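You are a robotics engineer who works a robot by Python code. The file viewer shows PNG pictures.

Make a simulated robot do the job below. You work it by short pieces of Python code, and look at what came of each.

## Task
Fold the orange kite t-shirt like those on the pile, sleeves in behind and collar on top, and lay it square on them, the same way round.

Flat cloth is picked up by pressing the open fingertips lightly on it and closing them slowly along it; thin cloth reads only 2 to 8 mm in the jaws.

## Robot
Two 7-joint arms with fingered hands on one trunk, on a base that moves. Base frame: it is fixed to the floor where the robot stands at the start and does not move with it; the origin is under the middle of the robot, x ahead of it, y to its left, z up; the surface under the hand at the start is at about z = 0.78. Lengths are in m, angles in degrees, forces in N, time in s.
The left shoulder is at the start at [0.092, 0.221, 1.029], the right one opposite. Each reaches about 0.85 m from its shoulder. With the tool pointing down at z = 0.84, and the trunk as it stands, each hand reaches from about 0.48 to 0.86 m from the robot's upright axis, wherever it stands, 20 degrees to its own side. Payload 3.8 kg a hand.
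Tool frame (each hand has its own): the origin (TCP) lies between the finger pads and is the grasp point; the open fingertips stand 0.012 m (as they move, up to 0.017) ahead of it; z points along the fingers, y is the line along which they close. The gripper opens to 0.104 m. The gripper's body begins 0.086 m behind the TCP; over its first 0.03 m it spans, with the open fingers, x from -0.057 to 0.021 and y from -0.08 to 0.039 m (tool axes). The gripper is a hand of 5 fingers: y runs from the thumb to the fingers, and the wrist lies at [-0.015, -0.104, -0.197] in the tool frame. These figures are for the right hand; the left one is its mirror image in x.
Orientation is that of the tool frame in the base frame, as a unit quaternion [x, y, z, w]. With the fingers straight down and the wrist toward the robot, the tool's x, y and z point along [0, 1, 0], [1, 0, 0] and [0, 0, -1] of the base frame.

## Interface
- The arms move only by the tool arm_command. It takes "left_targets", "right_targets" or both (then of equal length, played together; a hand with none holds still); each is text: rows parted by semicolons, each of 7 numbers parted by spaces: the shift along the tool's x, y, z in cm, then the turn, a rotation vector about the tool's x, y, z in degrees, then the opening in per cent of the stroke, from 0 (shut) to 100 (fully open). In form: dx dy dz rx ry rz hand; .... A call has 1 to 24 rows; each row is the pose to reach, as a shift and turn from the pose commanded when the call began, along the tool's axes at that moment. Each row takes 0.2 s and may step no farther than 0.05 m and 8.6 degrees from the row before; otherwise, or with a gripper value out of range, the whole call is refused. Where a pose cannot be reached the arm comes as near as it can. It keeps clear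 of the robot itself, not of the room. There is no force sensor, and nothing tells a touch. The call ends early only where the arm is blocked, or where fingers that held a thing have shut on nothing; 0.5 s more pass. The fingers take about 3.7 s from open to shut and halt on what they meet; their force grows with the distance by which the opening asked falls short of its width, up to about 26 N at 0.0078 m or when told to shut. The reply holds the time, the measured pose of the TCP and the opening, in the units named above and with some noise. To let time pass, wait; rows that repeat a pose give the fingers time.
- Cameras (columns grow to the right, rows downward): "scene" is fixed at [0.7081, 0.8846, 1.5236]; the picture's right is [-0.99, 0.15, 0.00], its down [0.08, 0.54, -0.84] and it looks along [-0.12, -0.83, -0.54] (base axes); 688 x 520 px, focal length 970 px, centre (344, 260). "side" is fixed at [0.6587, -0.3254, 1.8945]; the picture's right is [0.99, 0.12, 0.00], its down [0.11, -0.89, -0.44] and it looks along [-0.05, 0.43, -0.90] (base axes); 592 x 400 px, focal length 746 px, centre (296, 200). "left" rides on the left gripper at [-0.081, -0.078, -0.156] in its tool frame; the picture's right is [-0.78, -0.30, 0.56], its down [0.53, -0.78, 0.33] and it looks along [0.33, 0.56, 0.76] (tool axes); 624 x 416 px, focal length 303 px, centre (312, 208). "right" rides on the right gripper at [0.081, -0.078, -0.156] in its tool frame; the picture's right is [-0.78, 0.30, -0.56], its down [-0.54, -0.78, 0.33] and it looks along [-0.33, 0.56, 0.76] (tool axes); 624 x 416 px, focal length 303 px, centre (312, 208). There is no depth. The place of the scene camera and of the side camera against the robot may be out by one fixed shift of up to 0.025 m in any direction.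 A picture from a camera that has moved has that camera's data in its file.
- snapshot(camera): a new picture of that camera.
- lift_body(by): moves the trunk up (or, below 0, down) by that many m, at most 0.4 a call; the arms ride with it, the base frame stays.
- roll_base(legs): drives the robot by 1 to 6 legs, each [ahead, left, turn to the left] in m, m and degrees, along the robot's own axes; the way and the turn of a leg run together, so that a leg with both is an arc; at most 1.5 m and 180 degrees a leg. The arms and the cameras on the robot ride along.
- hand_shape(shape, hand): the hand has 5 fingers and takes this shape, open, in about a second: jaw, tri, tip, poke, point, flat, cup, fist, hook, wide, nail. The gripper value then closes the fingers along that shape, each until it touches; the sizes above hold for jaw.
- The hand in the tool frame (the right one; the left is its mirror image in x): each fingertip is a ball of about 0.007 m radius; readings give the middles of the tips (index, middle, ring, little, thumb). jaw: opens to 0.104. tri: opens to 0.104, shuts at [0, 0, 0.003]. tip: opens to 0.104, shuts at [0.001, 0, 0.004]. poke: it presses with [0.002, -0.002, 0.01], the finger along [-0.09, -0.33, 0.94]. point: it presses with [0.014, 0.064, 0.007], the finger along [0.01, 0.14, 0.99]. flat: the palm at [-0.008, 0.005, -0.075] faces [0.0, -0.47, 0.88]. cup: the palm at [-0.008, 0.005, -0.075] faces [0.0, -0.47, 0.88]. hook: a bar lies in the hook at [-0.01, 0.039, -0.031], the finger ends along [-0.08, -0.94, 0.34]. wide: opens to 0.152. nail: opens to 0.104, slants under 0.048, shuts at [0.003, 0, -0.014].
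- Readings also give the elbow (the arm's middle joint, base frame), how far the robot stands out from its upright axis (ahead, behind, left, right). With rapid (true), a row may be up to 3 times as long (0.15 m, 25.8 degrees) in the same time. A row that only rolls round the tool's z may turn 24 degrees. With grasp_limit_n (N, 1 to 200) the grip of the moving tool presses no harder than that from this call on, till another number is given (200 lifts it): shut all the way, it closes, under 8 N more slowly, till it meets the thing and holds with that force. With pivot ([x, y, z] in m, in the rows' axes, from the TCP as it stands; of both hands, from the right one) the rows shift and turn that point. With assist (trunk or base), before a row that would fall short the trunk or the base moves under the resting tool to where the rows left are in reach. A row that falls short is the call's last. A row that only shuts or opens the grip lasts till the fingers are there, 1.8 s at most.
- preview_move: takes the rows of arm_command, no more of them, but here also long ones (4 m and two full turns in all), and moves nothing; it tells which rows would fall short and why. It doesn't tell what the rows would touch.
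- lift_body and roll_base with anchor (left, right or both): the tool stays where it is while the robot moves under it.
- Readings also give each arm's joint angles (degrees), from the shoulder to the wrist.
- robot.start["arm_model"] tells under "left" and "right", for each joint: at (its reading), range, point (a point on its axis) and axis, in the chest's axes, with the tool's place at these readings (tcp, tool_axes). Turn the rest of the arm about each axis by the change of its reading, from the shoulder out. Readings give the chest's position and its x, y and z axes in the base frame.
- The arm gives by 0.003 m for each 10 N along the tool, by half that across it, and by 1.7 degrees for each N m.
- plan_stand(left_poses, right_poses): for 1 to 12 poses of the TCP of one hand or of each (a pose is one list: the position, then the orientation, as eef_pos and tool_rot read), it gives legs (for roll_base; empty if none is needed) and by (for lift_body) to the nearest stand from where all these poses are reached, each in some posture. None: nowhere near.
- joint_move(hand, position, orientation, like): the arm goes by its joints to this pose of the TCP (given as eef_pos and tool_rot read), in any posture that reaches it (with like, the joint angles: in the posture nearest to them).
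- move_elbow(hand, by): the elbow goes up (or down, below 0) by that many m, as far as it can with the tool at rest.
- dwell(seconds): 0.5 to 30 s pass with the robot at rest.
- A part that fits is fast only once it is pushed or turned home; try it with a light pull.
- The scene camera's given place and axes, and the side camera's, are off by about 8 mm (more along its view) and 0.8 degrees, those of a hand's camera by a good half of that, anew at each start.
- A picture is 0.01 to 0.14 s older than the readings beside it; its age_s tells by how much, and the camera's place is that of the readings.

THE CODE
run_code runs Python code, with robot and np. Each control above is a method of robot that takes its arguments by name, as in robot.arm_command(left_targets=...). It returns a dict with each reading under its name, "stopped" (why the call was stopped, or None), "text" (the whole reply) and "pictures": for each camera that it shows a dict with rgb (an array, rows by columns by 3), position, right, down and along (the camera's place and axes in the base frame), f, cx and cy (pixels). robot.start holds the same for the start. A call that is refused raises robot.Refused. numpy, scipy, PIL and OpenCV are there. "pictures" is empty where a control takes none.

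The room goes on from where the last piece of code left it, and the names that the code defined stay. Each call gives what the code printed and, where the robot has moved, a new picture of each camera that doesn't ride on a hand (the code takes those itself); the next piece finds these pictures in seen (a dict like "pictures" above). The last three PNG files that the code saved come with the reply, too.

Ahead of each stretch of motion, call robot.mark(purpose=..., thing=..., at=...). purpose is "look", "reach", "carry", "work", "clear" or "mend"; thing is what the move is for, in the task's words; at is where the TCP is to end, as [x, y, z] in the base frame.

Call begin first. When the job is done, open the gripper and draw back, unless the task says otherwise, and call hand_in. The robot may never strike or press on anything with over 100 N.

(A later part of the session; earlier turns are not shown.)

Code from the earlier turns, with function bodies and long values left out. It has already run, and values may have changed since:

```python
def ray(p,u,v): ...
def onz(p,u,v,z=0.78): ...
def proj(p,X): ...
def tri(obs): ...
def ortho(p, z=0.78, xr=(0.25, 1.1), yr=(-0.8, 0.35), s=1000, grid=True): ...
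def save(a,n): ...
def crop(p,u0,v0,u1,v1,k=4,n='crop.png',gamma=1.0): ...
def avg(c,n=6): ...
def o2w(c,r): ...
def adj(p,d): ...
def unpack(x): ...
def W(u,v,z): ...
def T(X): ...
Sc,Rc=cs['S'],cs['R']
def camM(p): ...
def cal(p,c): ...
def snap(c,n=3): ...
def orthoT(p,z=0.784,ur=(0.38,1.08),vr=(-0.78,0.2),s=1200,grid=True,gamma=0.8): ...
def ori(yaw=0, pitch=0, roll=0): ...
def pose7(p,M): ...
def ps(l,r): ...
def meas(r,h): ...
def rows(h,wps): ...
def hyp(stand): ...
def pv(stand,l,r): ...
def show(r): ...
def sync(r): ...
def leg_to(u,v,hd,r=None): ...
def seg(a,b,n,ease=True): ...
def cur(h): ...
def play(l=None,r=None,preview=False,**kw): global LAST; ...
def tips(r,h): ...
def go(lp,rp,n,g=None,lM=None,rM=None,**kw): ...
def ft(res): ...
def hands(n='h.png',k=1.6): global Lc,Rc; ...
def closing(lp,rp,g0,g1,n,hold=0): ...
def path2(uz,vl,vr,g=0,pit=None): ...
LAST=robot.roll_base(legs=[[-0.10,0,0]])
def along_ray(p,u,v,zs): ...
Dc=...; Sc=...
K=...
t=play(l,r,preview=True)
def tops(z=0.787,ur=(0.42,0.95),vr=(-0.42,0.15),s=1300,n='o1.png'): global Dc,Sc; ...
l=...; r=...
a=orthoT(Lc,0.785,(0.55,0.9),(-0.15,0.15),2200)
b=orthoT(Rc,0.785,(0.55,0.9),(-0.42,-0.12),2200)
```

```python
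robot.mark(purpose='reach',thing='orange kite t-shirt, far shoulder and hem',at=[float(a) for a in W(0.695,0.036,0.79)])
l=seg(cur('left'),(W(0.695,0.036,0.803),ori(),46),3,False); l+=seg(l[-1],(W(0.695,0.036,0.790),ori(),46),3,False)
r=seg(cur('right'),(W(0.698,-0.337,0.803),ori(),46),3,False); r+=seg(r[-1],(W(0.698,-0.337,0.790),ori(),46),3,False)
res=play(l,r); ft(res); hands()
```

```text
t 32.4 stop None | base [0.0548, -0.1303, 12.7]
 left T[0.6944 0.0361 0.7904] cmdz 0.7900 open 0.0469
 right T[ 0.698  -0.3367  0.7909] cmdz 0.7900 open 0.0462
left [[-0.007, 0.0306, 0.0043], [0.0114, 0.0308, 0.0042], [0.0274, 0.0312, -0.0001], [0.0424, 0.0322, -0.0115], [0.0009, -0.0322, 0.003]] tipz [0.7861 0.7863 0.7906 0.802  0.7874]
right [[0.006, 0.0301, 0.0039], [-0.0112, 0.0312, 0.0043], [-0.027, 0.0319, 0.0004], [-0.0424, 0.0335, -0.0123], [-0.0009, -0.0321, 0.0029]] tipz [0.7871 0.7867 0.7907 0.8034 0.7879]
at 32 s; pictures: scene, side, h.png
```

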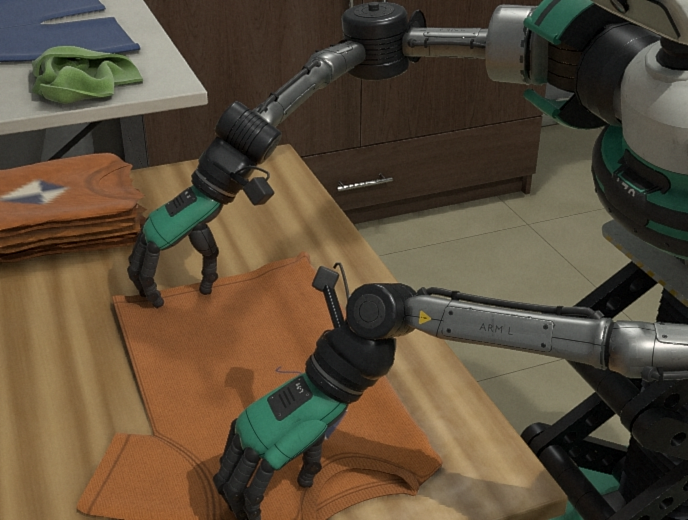

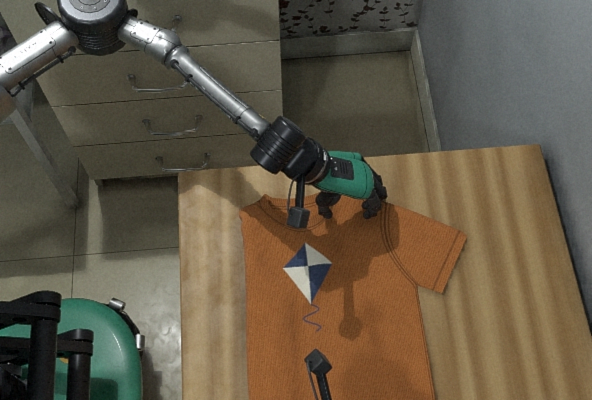

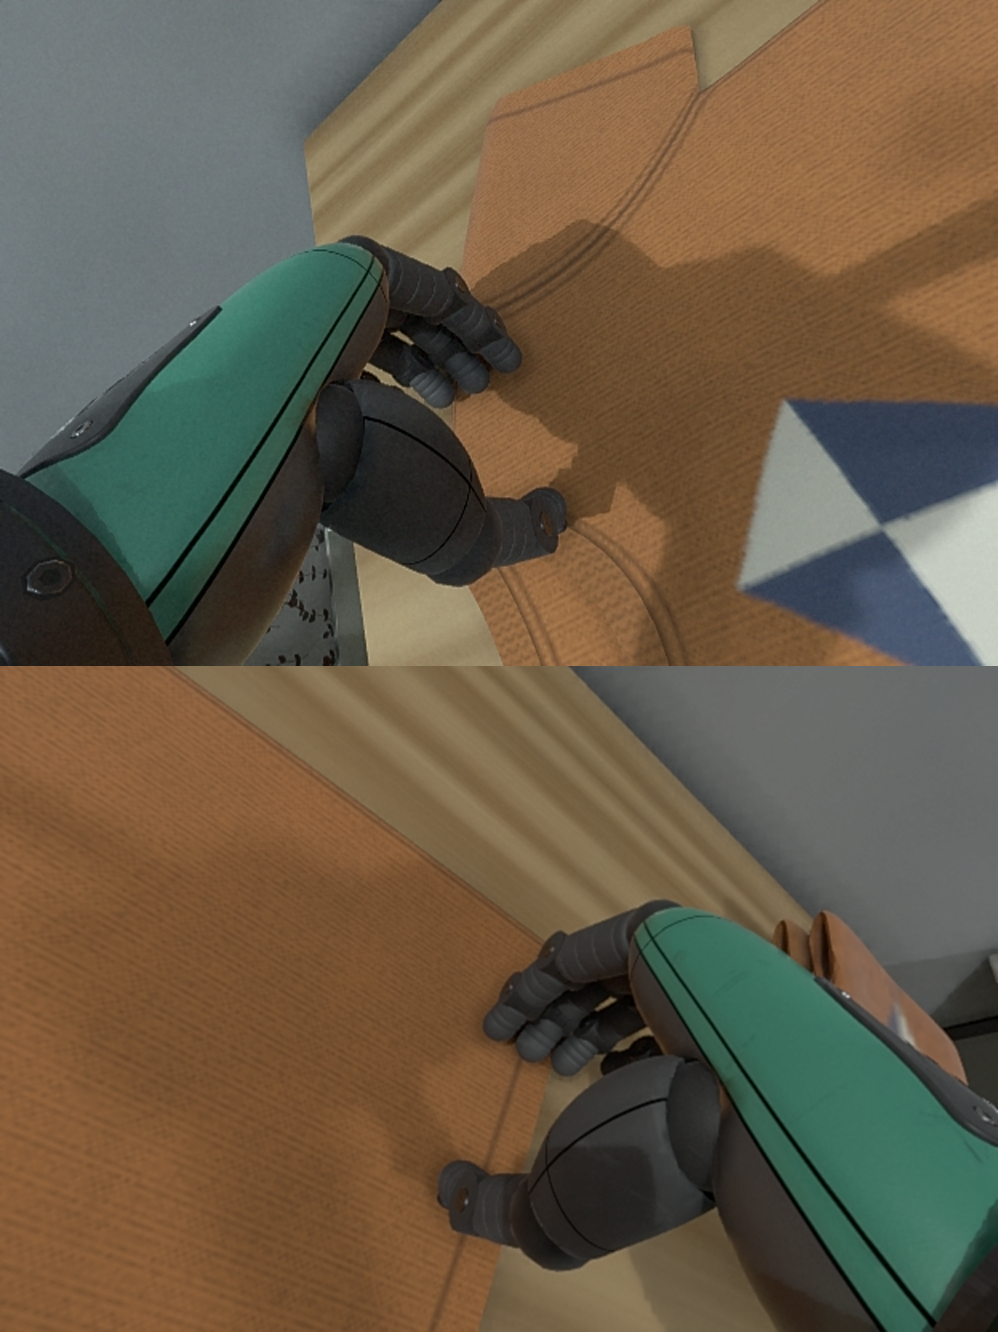

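```python
robot.mark(purpose='work',thing='orange kite t-shirt, pinch the far fold line',at=[float(a) for a in W(0.675,0.036,0.789)])
gs=[46]+list(np.linspace(46,0,15)[1:])+[0,0]
l=[(W(0.695-0.020*(46-g)/46,0.036,0.7887),ori(),g) for g in gs]; r=[(W(0.698-0.020*(46-g)/46,-0.337,0.7892),ori(),g) for g in gs]
res=play(l,r); ft(res); hands(); tops()
```

```text
t 36.3 stop None | base [0.0548, -0.1303, 12.7]
 left T[0.6751 0.0358 0.7891] cmdz 0.7887 open 0.0018
 right T[ 0.6774 -0.3369  0.7894] cmdz 0.7892 open 0.0014
left [[-0.0068, 0.006, 0.003], [0.0104, 0.0055, 0.0024], [0.0266, 0.0037, 0.0014], [0.0426, 0.0058, -0.0119], [0.0009, 0.0073, -0.0042]] tipz [0.7861 0.7867 0.7877 0.801  0.7933]
right [[0.0062, 0.0026, 0.002], [-0.0116, 0.0056, 0.0026], [-0.0282, 0.0046, 0.0003], [-0.0429, 0.0062, -0.012], [-0.0003, 0.0126, -0.0054]] tipz [0.7874 0.7868 0.7891 0.8014 0.7948]
at 38 s; pictures: scene, side, h.png, o1.png
```

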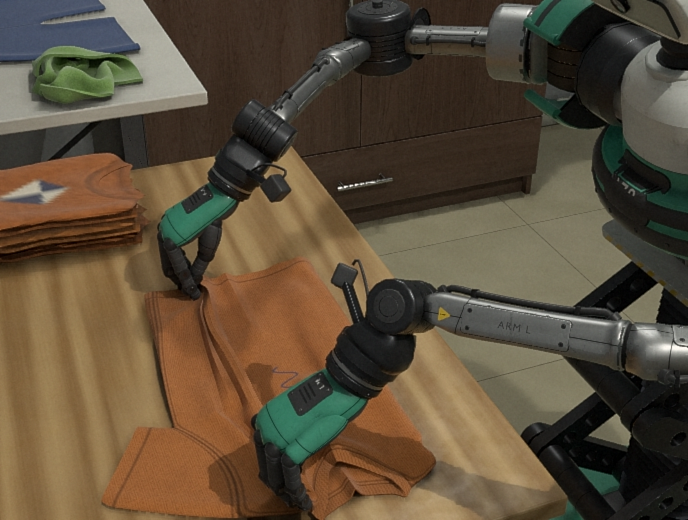

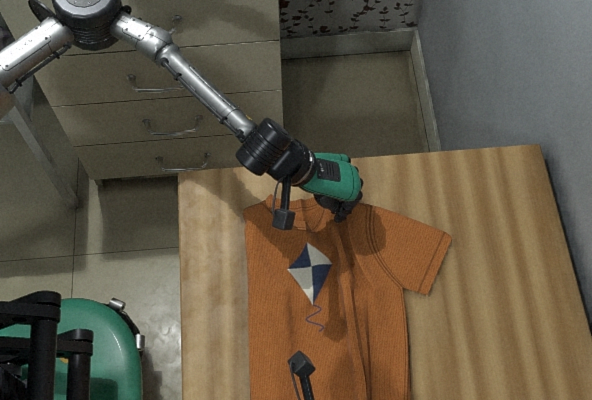

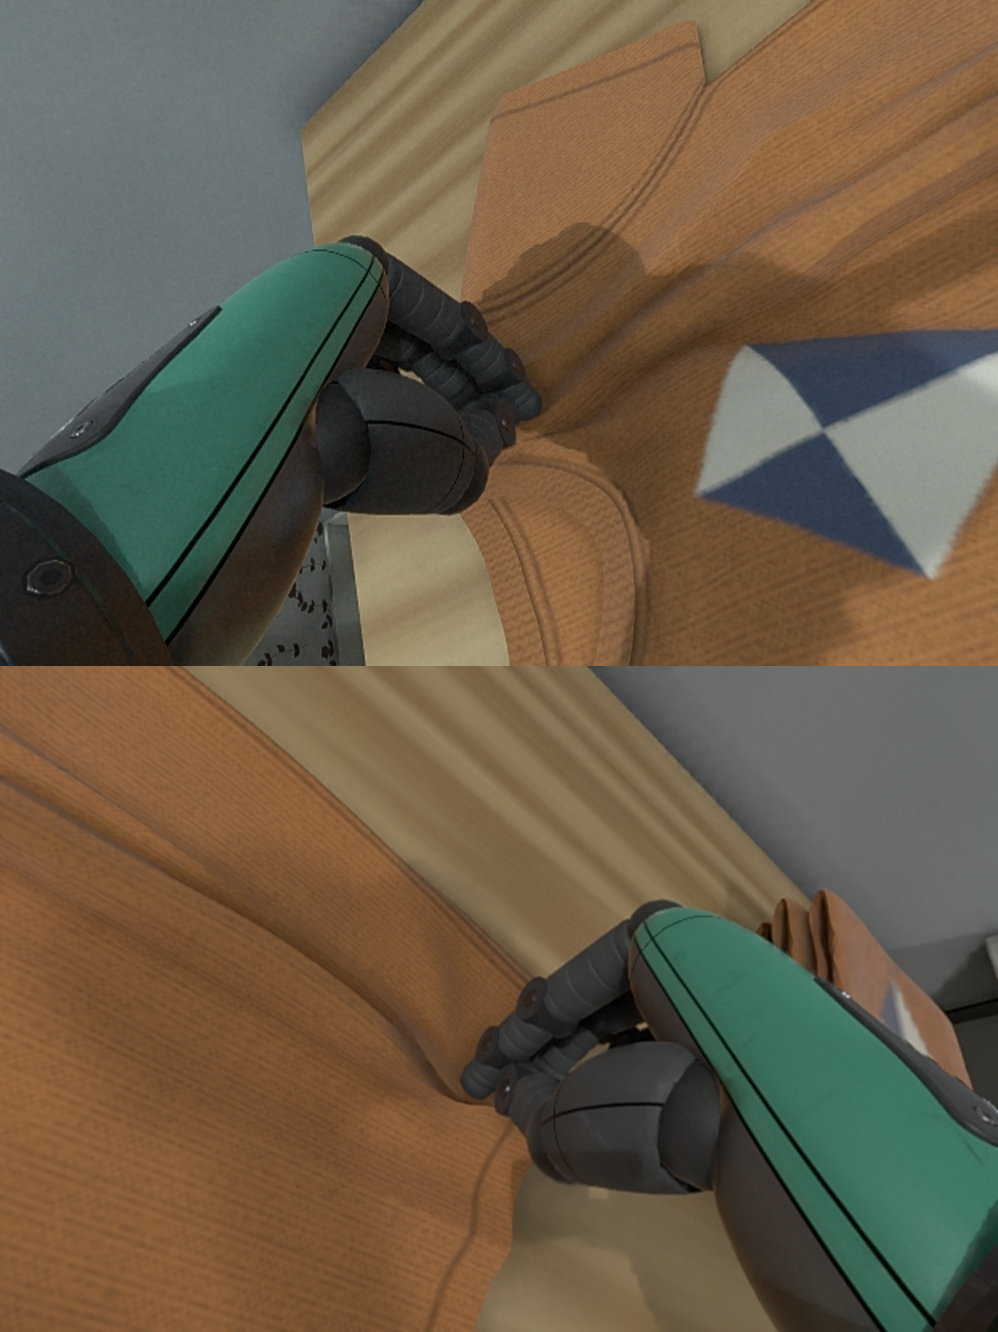

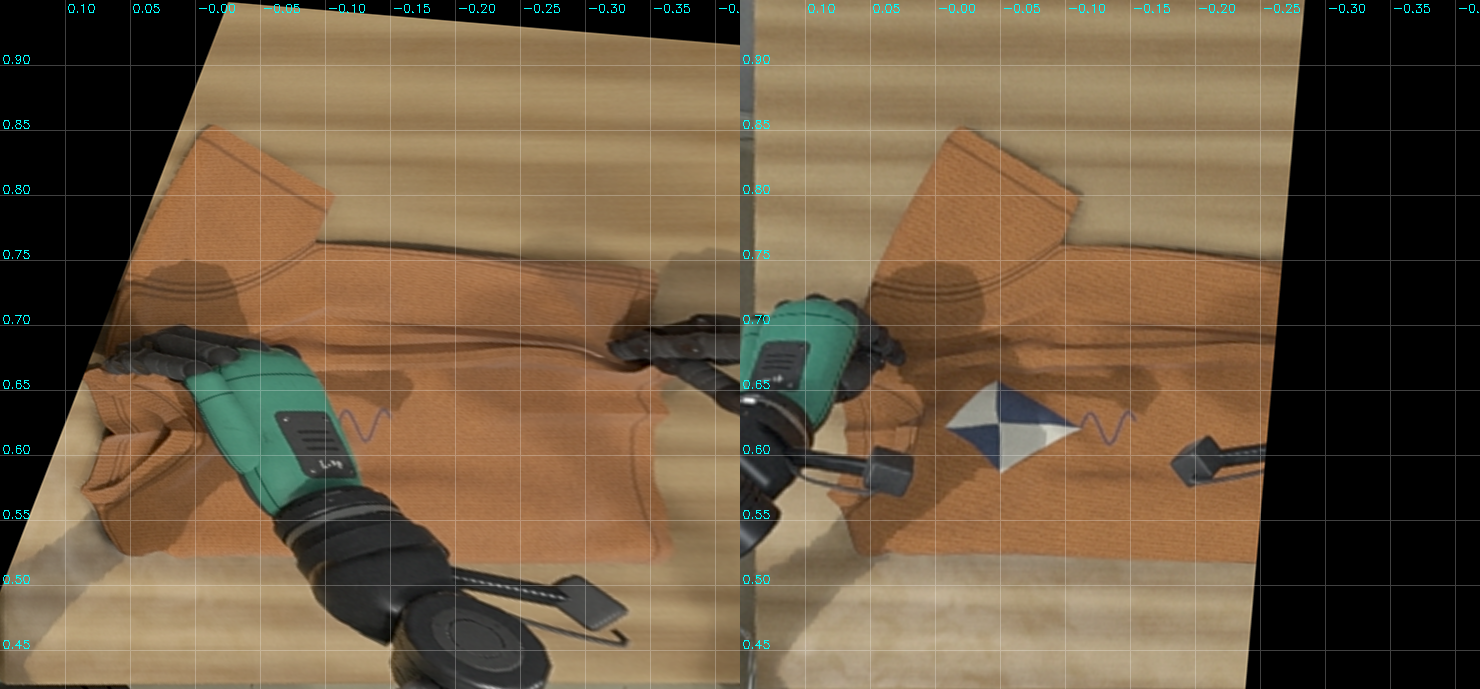

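```python
Sc=snap('scene',6); Rc=snap('right',6); Lc=snap('left',6)
crop(Sc,140,240,260,340,9,'c1.png',0.6); crop(Rc,240,200,380,330,7,'c2.png',0.6); crop(Lc,260,200,400,330,7,'c3.png',0.6)
```

```text
at 40 s; pictures: c1.png, c2.png, c3.png
```

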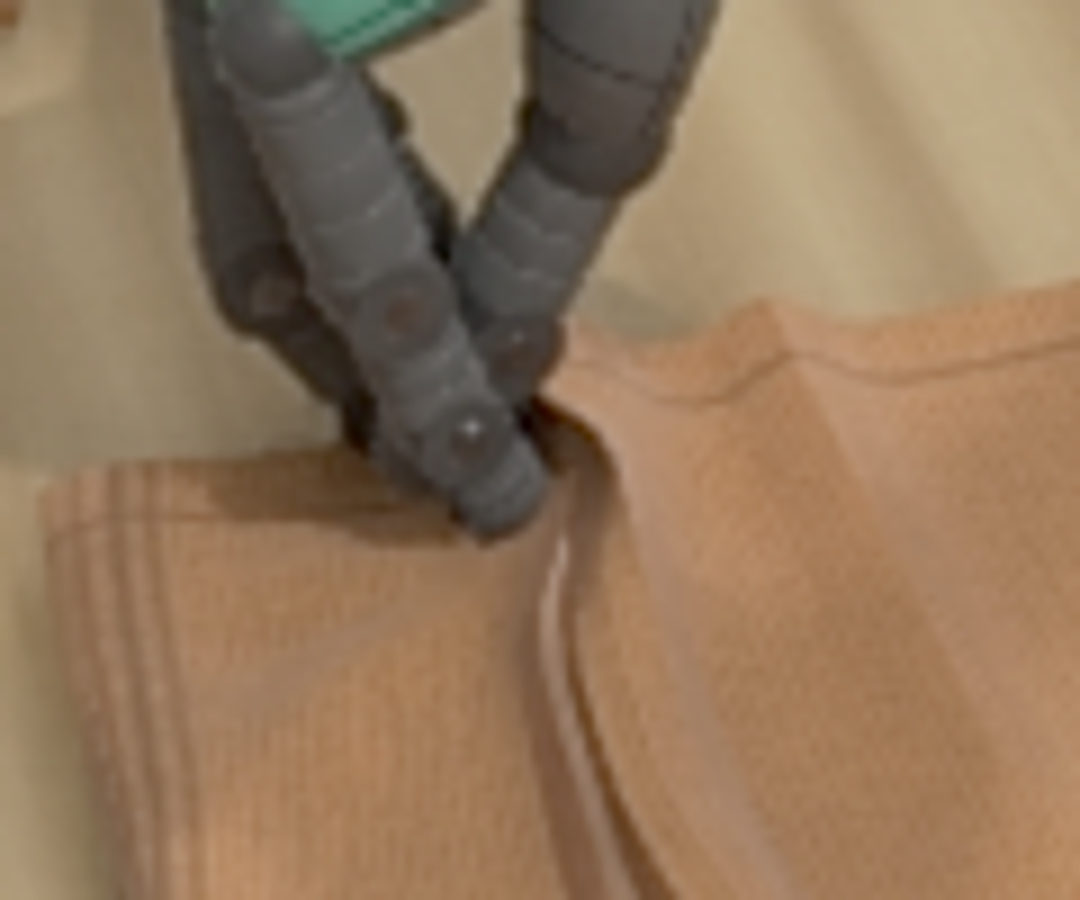

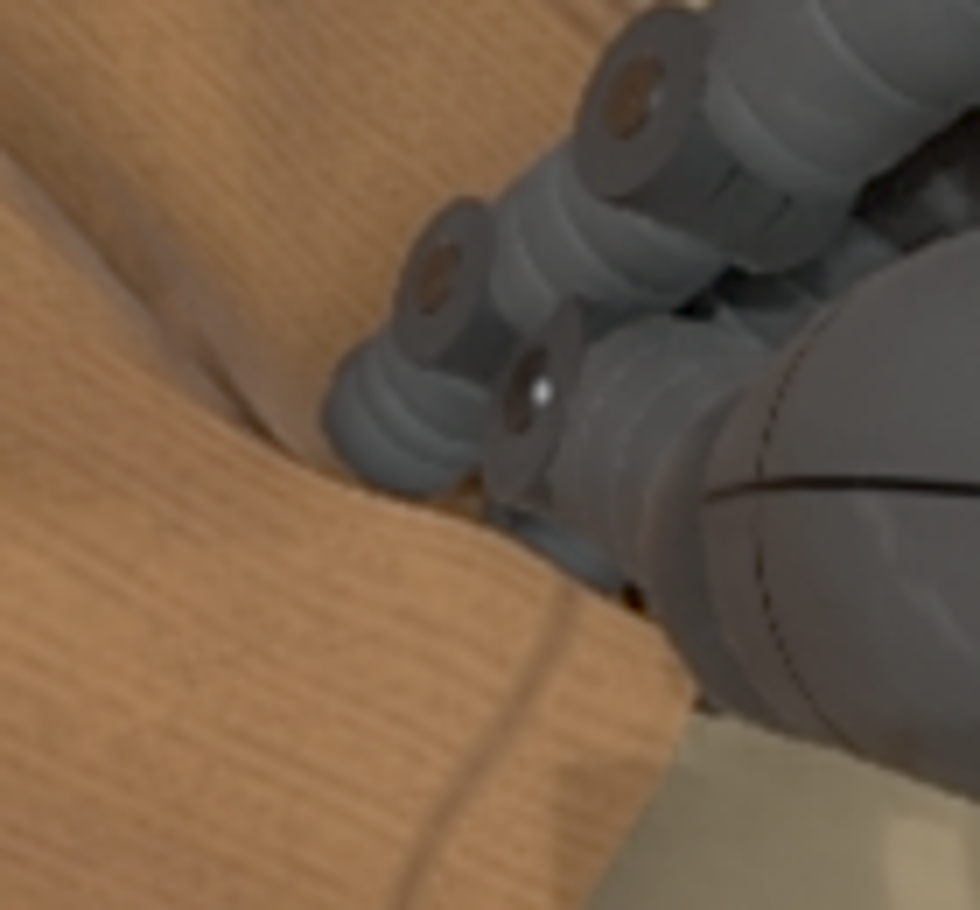

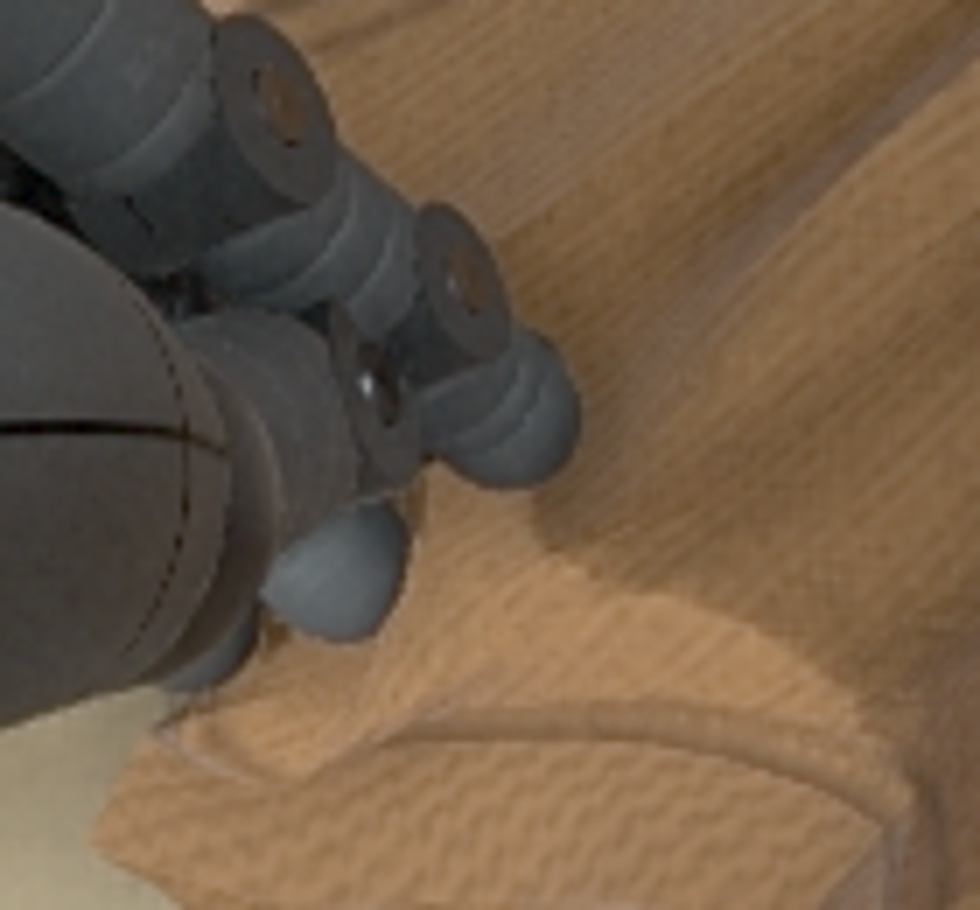

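```python
robot.mark(purpose='mend',thing='orange kite t-shirt, missed pinch on the far fold line',at=[float(a) for a in W(0.695,0.036,0.789)])
gs=list(np.linspace(0,46,11)[1:])+[46]
l=[(W(0.695-0.020*(46-g)/46,0.036,0.7887),ori(),g) for g in gs]; r=[(W(0.698-0.020*(46-g)/46,-0.337,0.7892),ori(),g) for g in gs]
res=play(l,r); ft(res); hands(); tops()
```

```text
t 43.0 stop None | base [0.0548, -0.1303, 12.7]
 left T[0.6945 0.0355 0.7894] cmdz 0.7887 open 0.0549
 right T[ 0.6974 -0.3372  0.7903] cmdz 0.7892 open 0.0483
left [[-0.0056, 0.0368, 0.003], [0.0107, 0.0358, 0.003], [0.0284, 0.0307, 0.0015], [0.0418, 0.033, -0.0123], [0.0003, -0.0352, 0.0032]] tipz [0.7865 0.7865 0.788  0.8018 0.7861]
right [[0.0061, 0.0316, 0.0036], [-0.011, 0.0316, 0.0045], [-0.0273, 0.0322, 0.0006], [-0.0422, 0.0324, -0.012], [0.0002, -0.0333, 0.0023]] tipz [0.7868 0.7859 0.7898 0.8024 0.7879]
at 44 s; pictures: scene, side, h.png, o1.png
```

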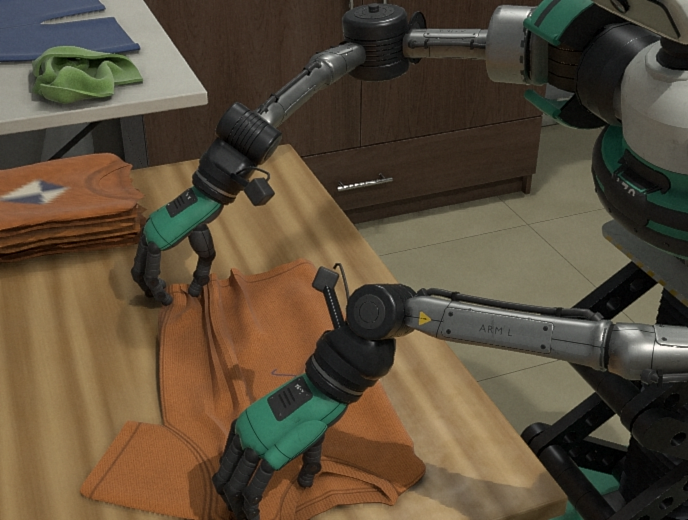

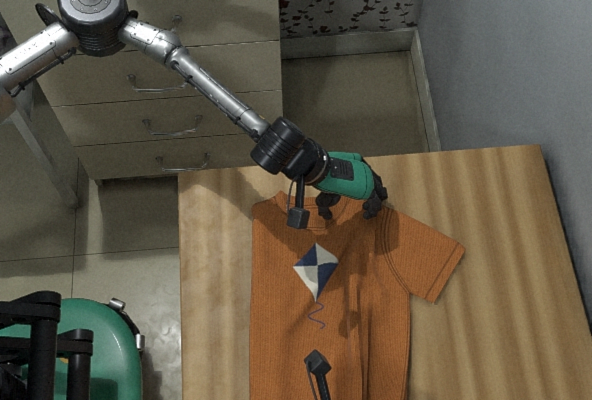

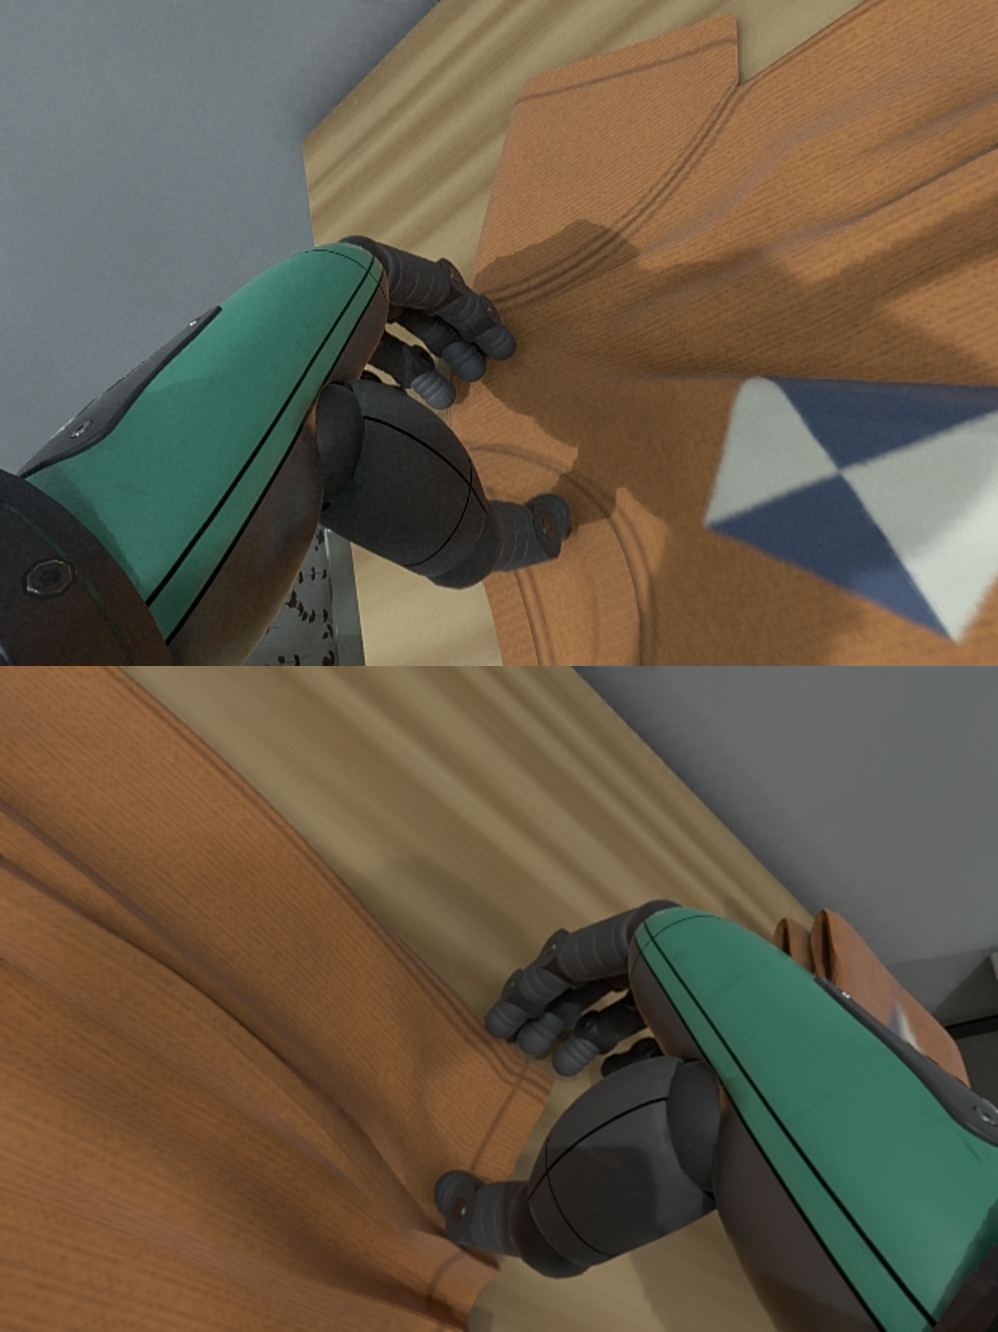

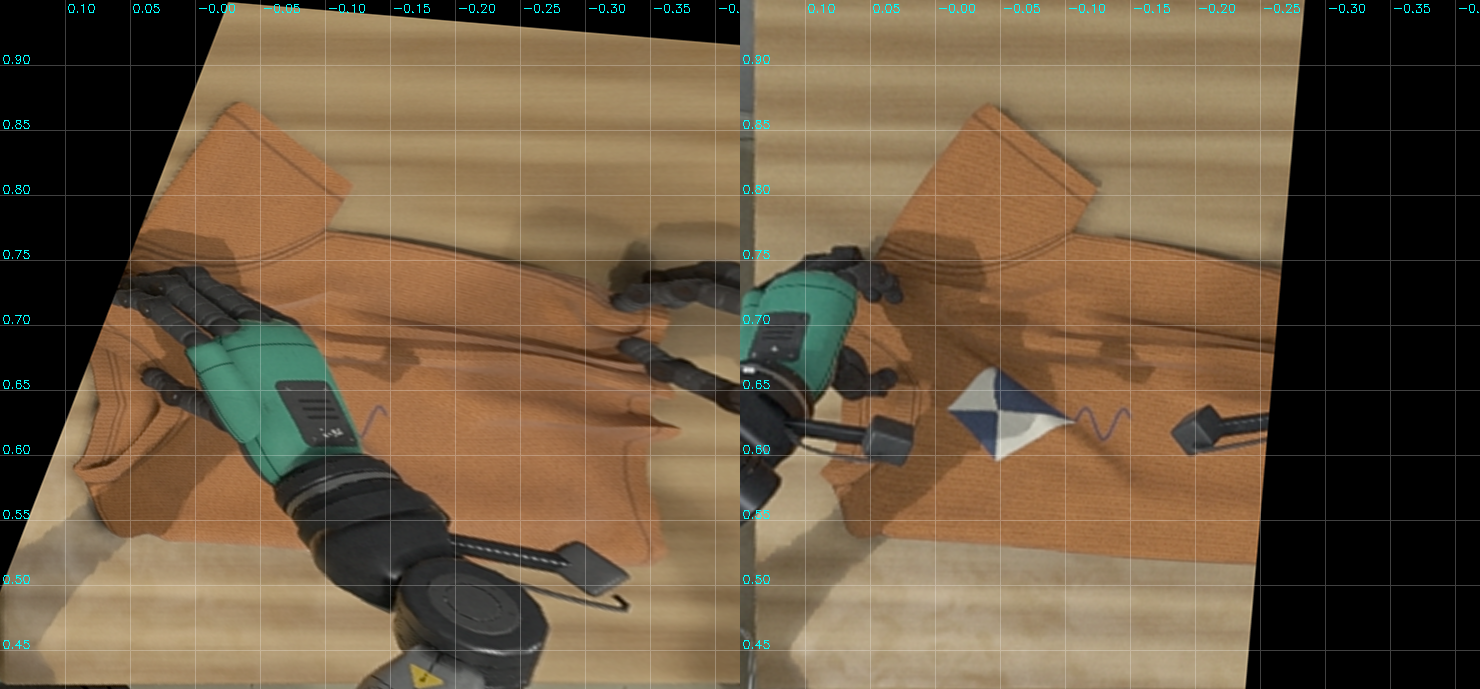

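```python
robot.mark(purpose='mend',thing='orange kite t-shirt, smooth the bunched hem',at=[float(a) for a in W(0.765,-0.337,0.791)])
r=[(W(0.698,-0.337,0.7908),ori(0,5),46)]
r+=seg(r[-1],(W(0.765,-0.337,0.7908),ori(0,5),46),8)
res=play(None,r); ft(res); hands(); tops()
```

```text
t 46.3 stop None | base [0.0548, -0.1303, 12.7]
 left T[0.6948 0.0359 0.7895] cmdz 0.7887 open 0.0483
 right T[ 0.764  -0.3366  0.7913] cmdz 0.7908 open 0.0280
left [[-0.0063, 0.031, 0.0041], [0.0113, 0.0315, 0.0027], [0.028, 0.031, -0.0004], [0.0419, 0.0338, -0.0129], [-0.0005, -0.0319, 0.0025]] tipz [0.7855 0.7869 0.79   0.8025 0.7869]
right [[0.0065, 0.0193, 0.0038], [-0.0116, 0.0225, 0.0027], [-0.0277, 0.0158, 0.0007], [-0.0417, 0.0179, -0.0126], [0.0, -0.0206, 0.0031]] tipz [0.7891 0.7905 0.7919 0.8053 0.7865]
at 46 s; pictures: scene, side, h.png, o1.png
```

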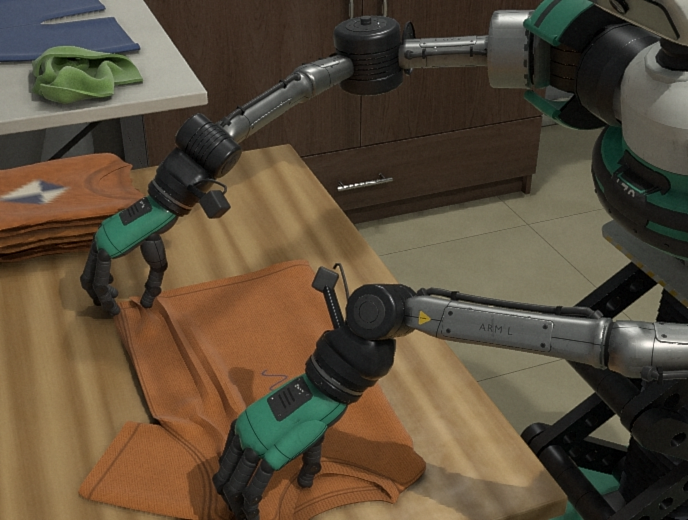

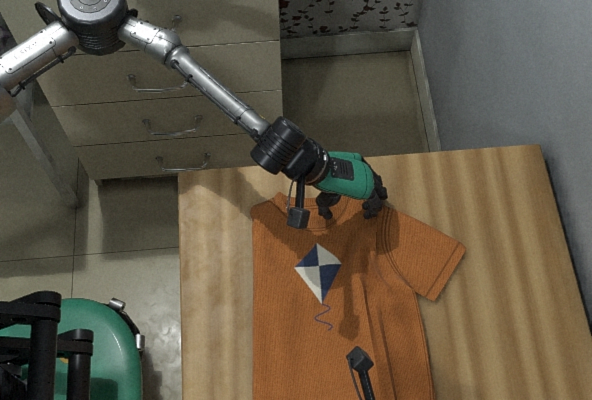

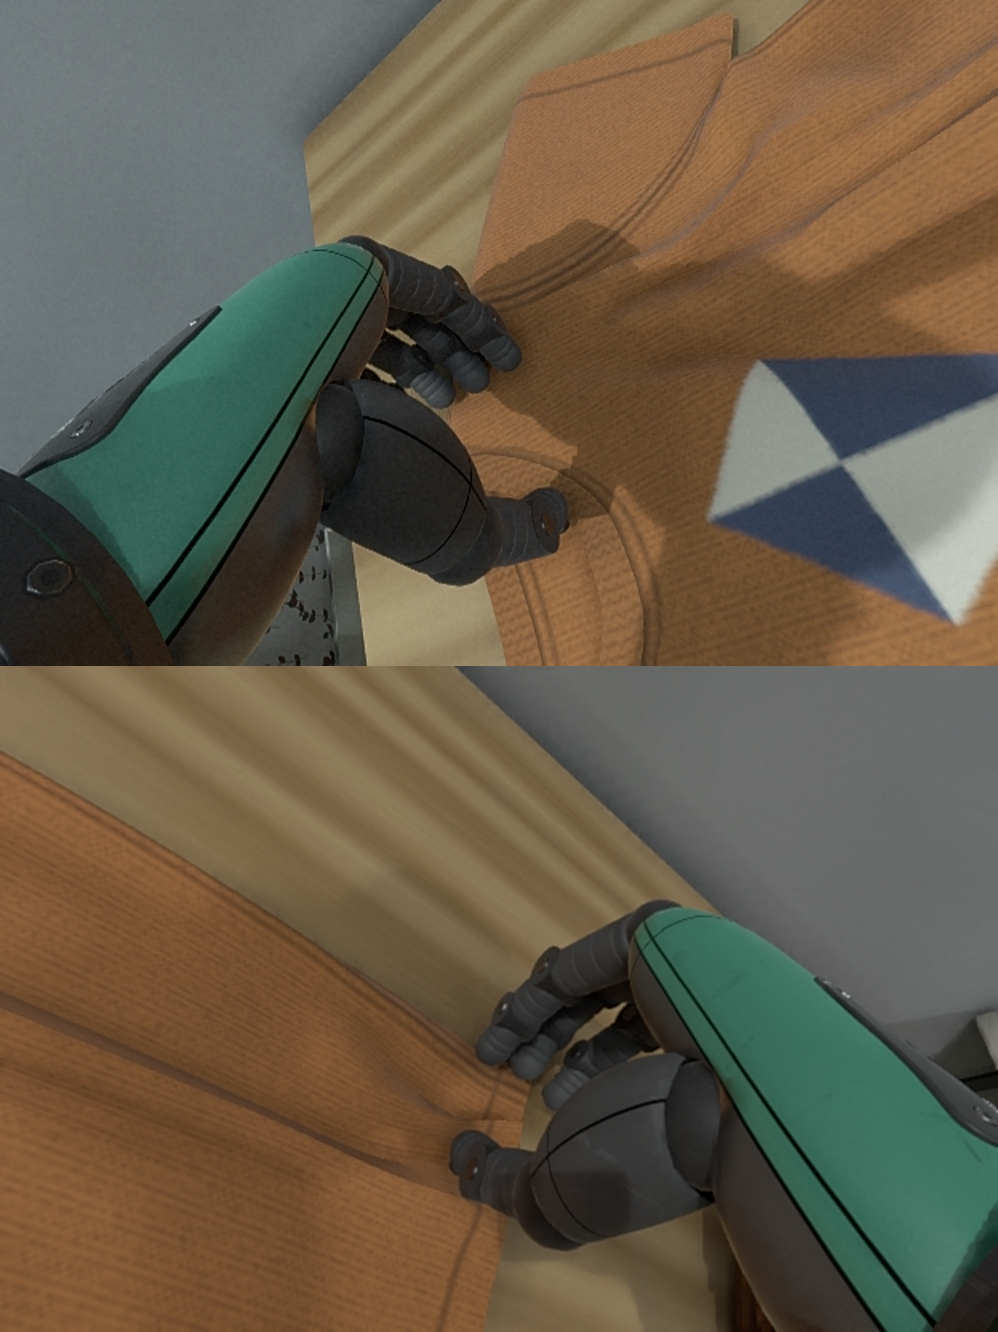

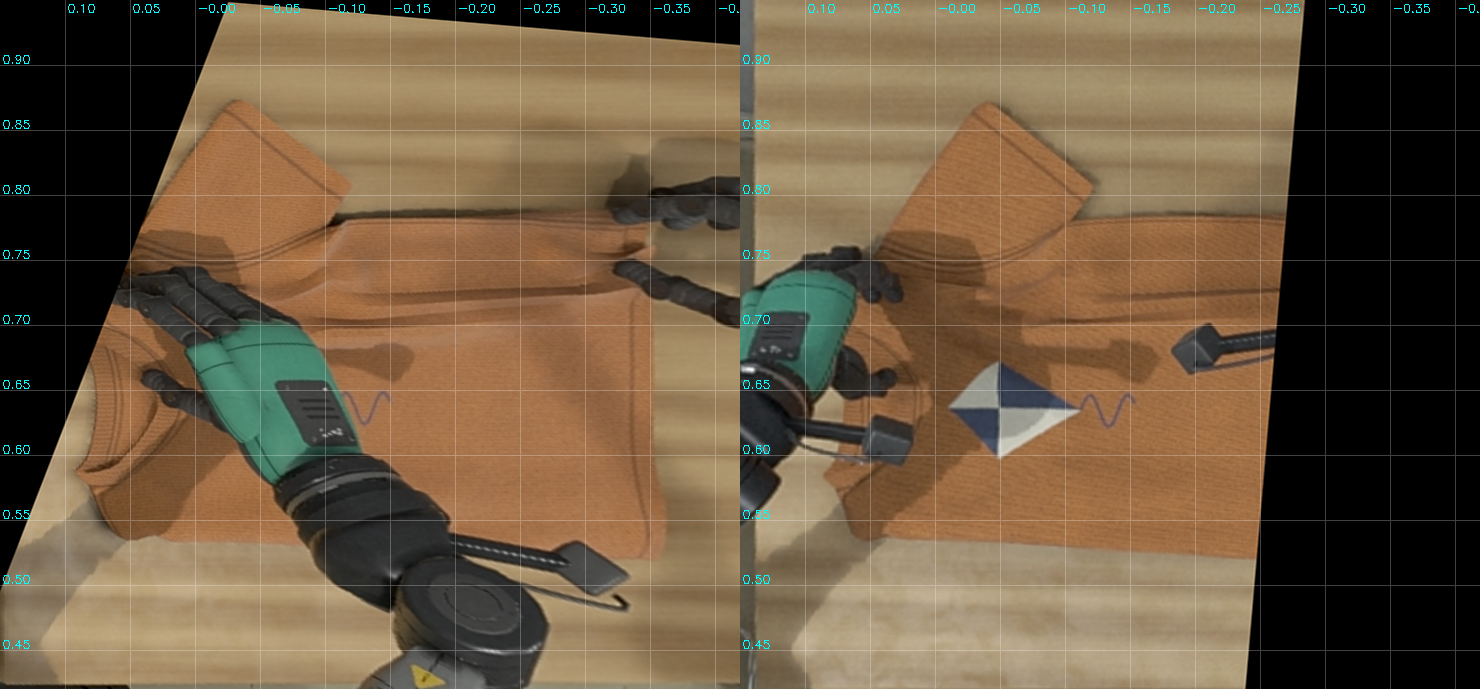

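```python
robot.mark(purpose='mend',thing='orange kite t-shirt, take the far fold line anew',at=[float(a) for a in W(0.71,0.03,0.81)])
l=[(W(0.695,0.036,z),ori(),46) for z in (0.794,0.802,0.810)]; l+=seg(l[-1],(W(0.708,0.03,0.815),ori(0,2),46),4)
r=[(W(0.765,-0.337,z),ori(0,4),46) for z in (0.796,0.804,0.812)]; r+=seg(r[-1],(W(0.708,-0.33,0.815),ori(0,2),46),4)
res=play(l,r); ft(res); hands(); tops()
a=orthoT(Lc,0.785,(0.55,0.9),(-0.15,0.15),2200); b=orthoT(Rc,0.785,(0.55,0.9),(-0.42,-0.12),2200)
save(np.hstack([a,b]),'o2.png')
```

```text
t 48.2 stop None | base [0.0548, -0.1303, 12.7]
 left T[0.7079 0.0307 0.8153] cmdz 0.8150 open 0.0483
 right T[ 0.7075 -0.3297  0.8153] cmdz 0.8150 open 0.0483
left [[-0.0063, 0.031, 0.0041], [0.0113, 0.0315, 0.0027], [0.028, 0.031, -0.0004], [0.0419, 0.0338, -0.0129], [-0.0005, -0.0319, 0.0025]] tipz [0.8123 0.8138 0.8169 0.8295 0.8117]
right [[0.0058, 0.0313, 0.0036], [-0.0114, 0.0308, 0.0033], [-0.0277, 0.0319, -0.0006], [-0.0424, 0.033, -0.0117], [0.0001, -0.0326, 0.0032]] tipz [0.8128 0.8131 0.817  0.8282 0.8109]
at 48 s; pictures: scene, side, h.png, o1.png, o2.png
```

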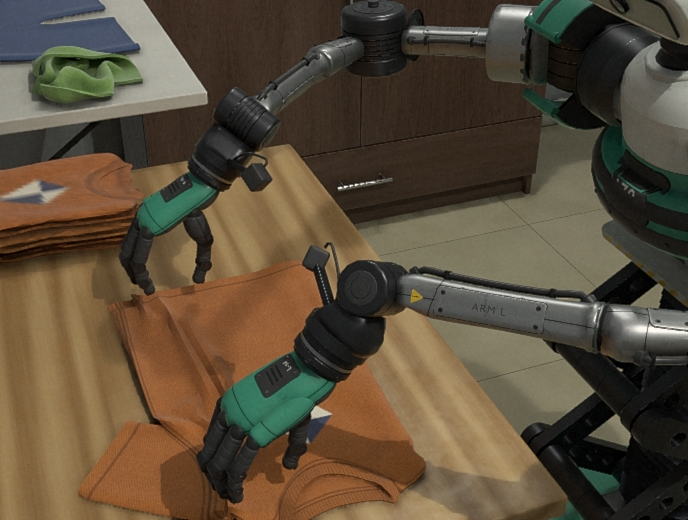

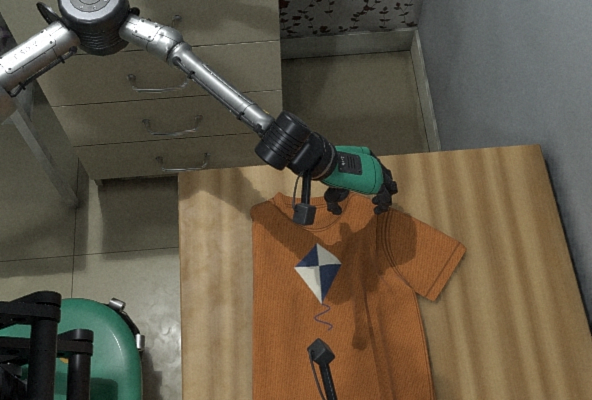

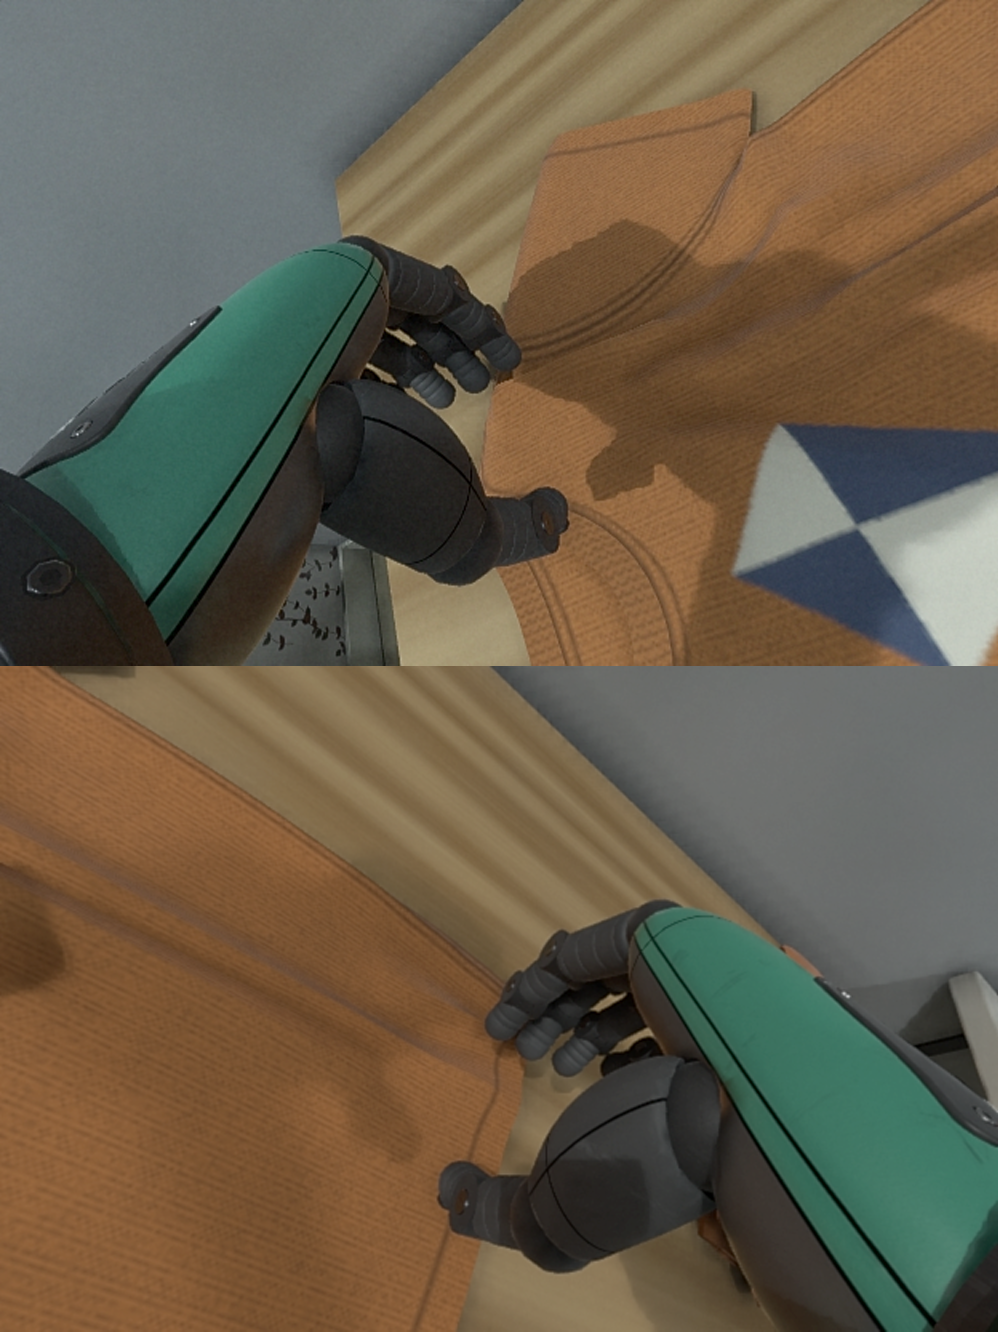

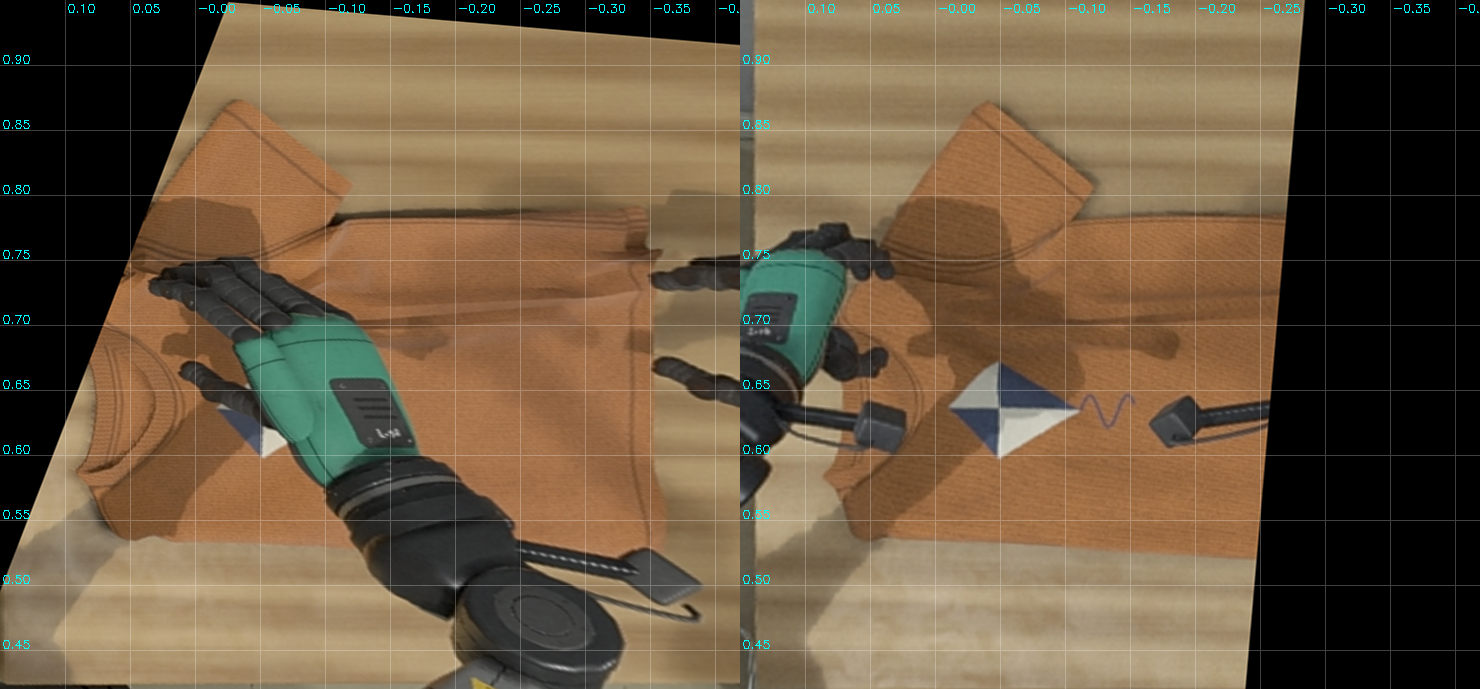

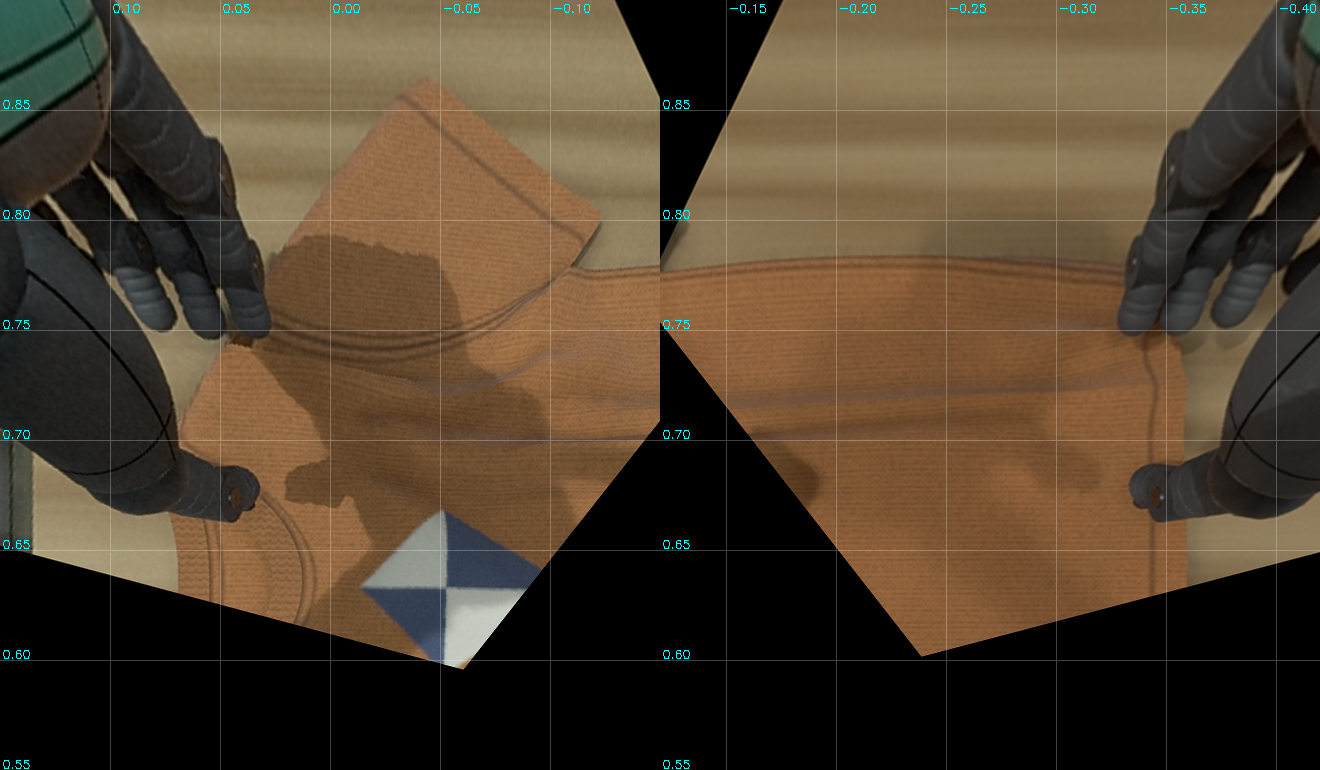

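```python
robot.mark(purpose='mend',thing='orange kite t-shirt, pinch the far fold line anew',at=[float(a) for a in W(0.712,0.025,0.788)])
M3=ori(0,3)
l=[(W(0.712,0.025,z),M3,46) for z in (0.805,0.796,0.791,0.7877,0.7877)]; r=[(W(0.708,-0.333,z),M3,46) for z in (0.805,0.796,0.791,0.7882,0.7882)]
for g in np.linspace(46,20,10)[1:]:
    l.append((l[-1][0],M3,g)); r.append((r[-1][0],M3,g))
res=play(l,r); ft(res); hands()
```

```text
t 53.0 stop None | base [0.0548, -0.1303, 12.7]
 left T[0.7119 0.0248 0.7888] cmdz 0.7877 open 0.0178
 right T[ 0.7073 -0.3328  0.7888] cmdz 0.7882 open 0.0178
left [[-0.0055, 0.0141, 0.0026], [0.0116, 0.0157, 0.0035], [0.0276, 0.0123, 0.0014], [0.0443, 0.0132, -0.0123], [-0.0002, -0.0118, 0.0007]] tipz [0.787  0.7861 0.788  0.8017 0.7875]
right [[0.0058, 0.0133, 0.0015], [-0.0115, 0.0158, 0.0021], [-0.0289, 0.0141, 0.0004], [-0.0423, 0.016, -0.0123], [0.0013, -0.0049, -0.0004]] tipz [0.788  0.7875 0.7891 0.8019 0.7889]
at 53 s; pictures: scene, side, h.png
```

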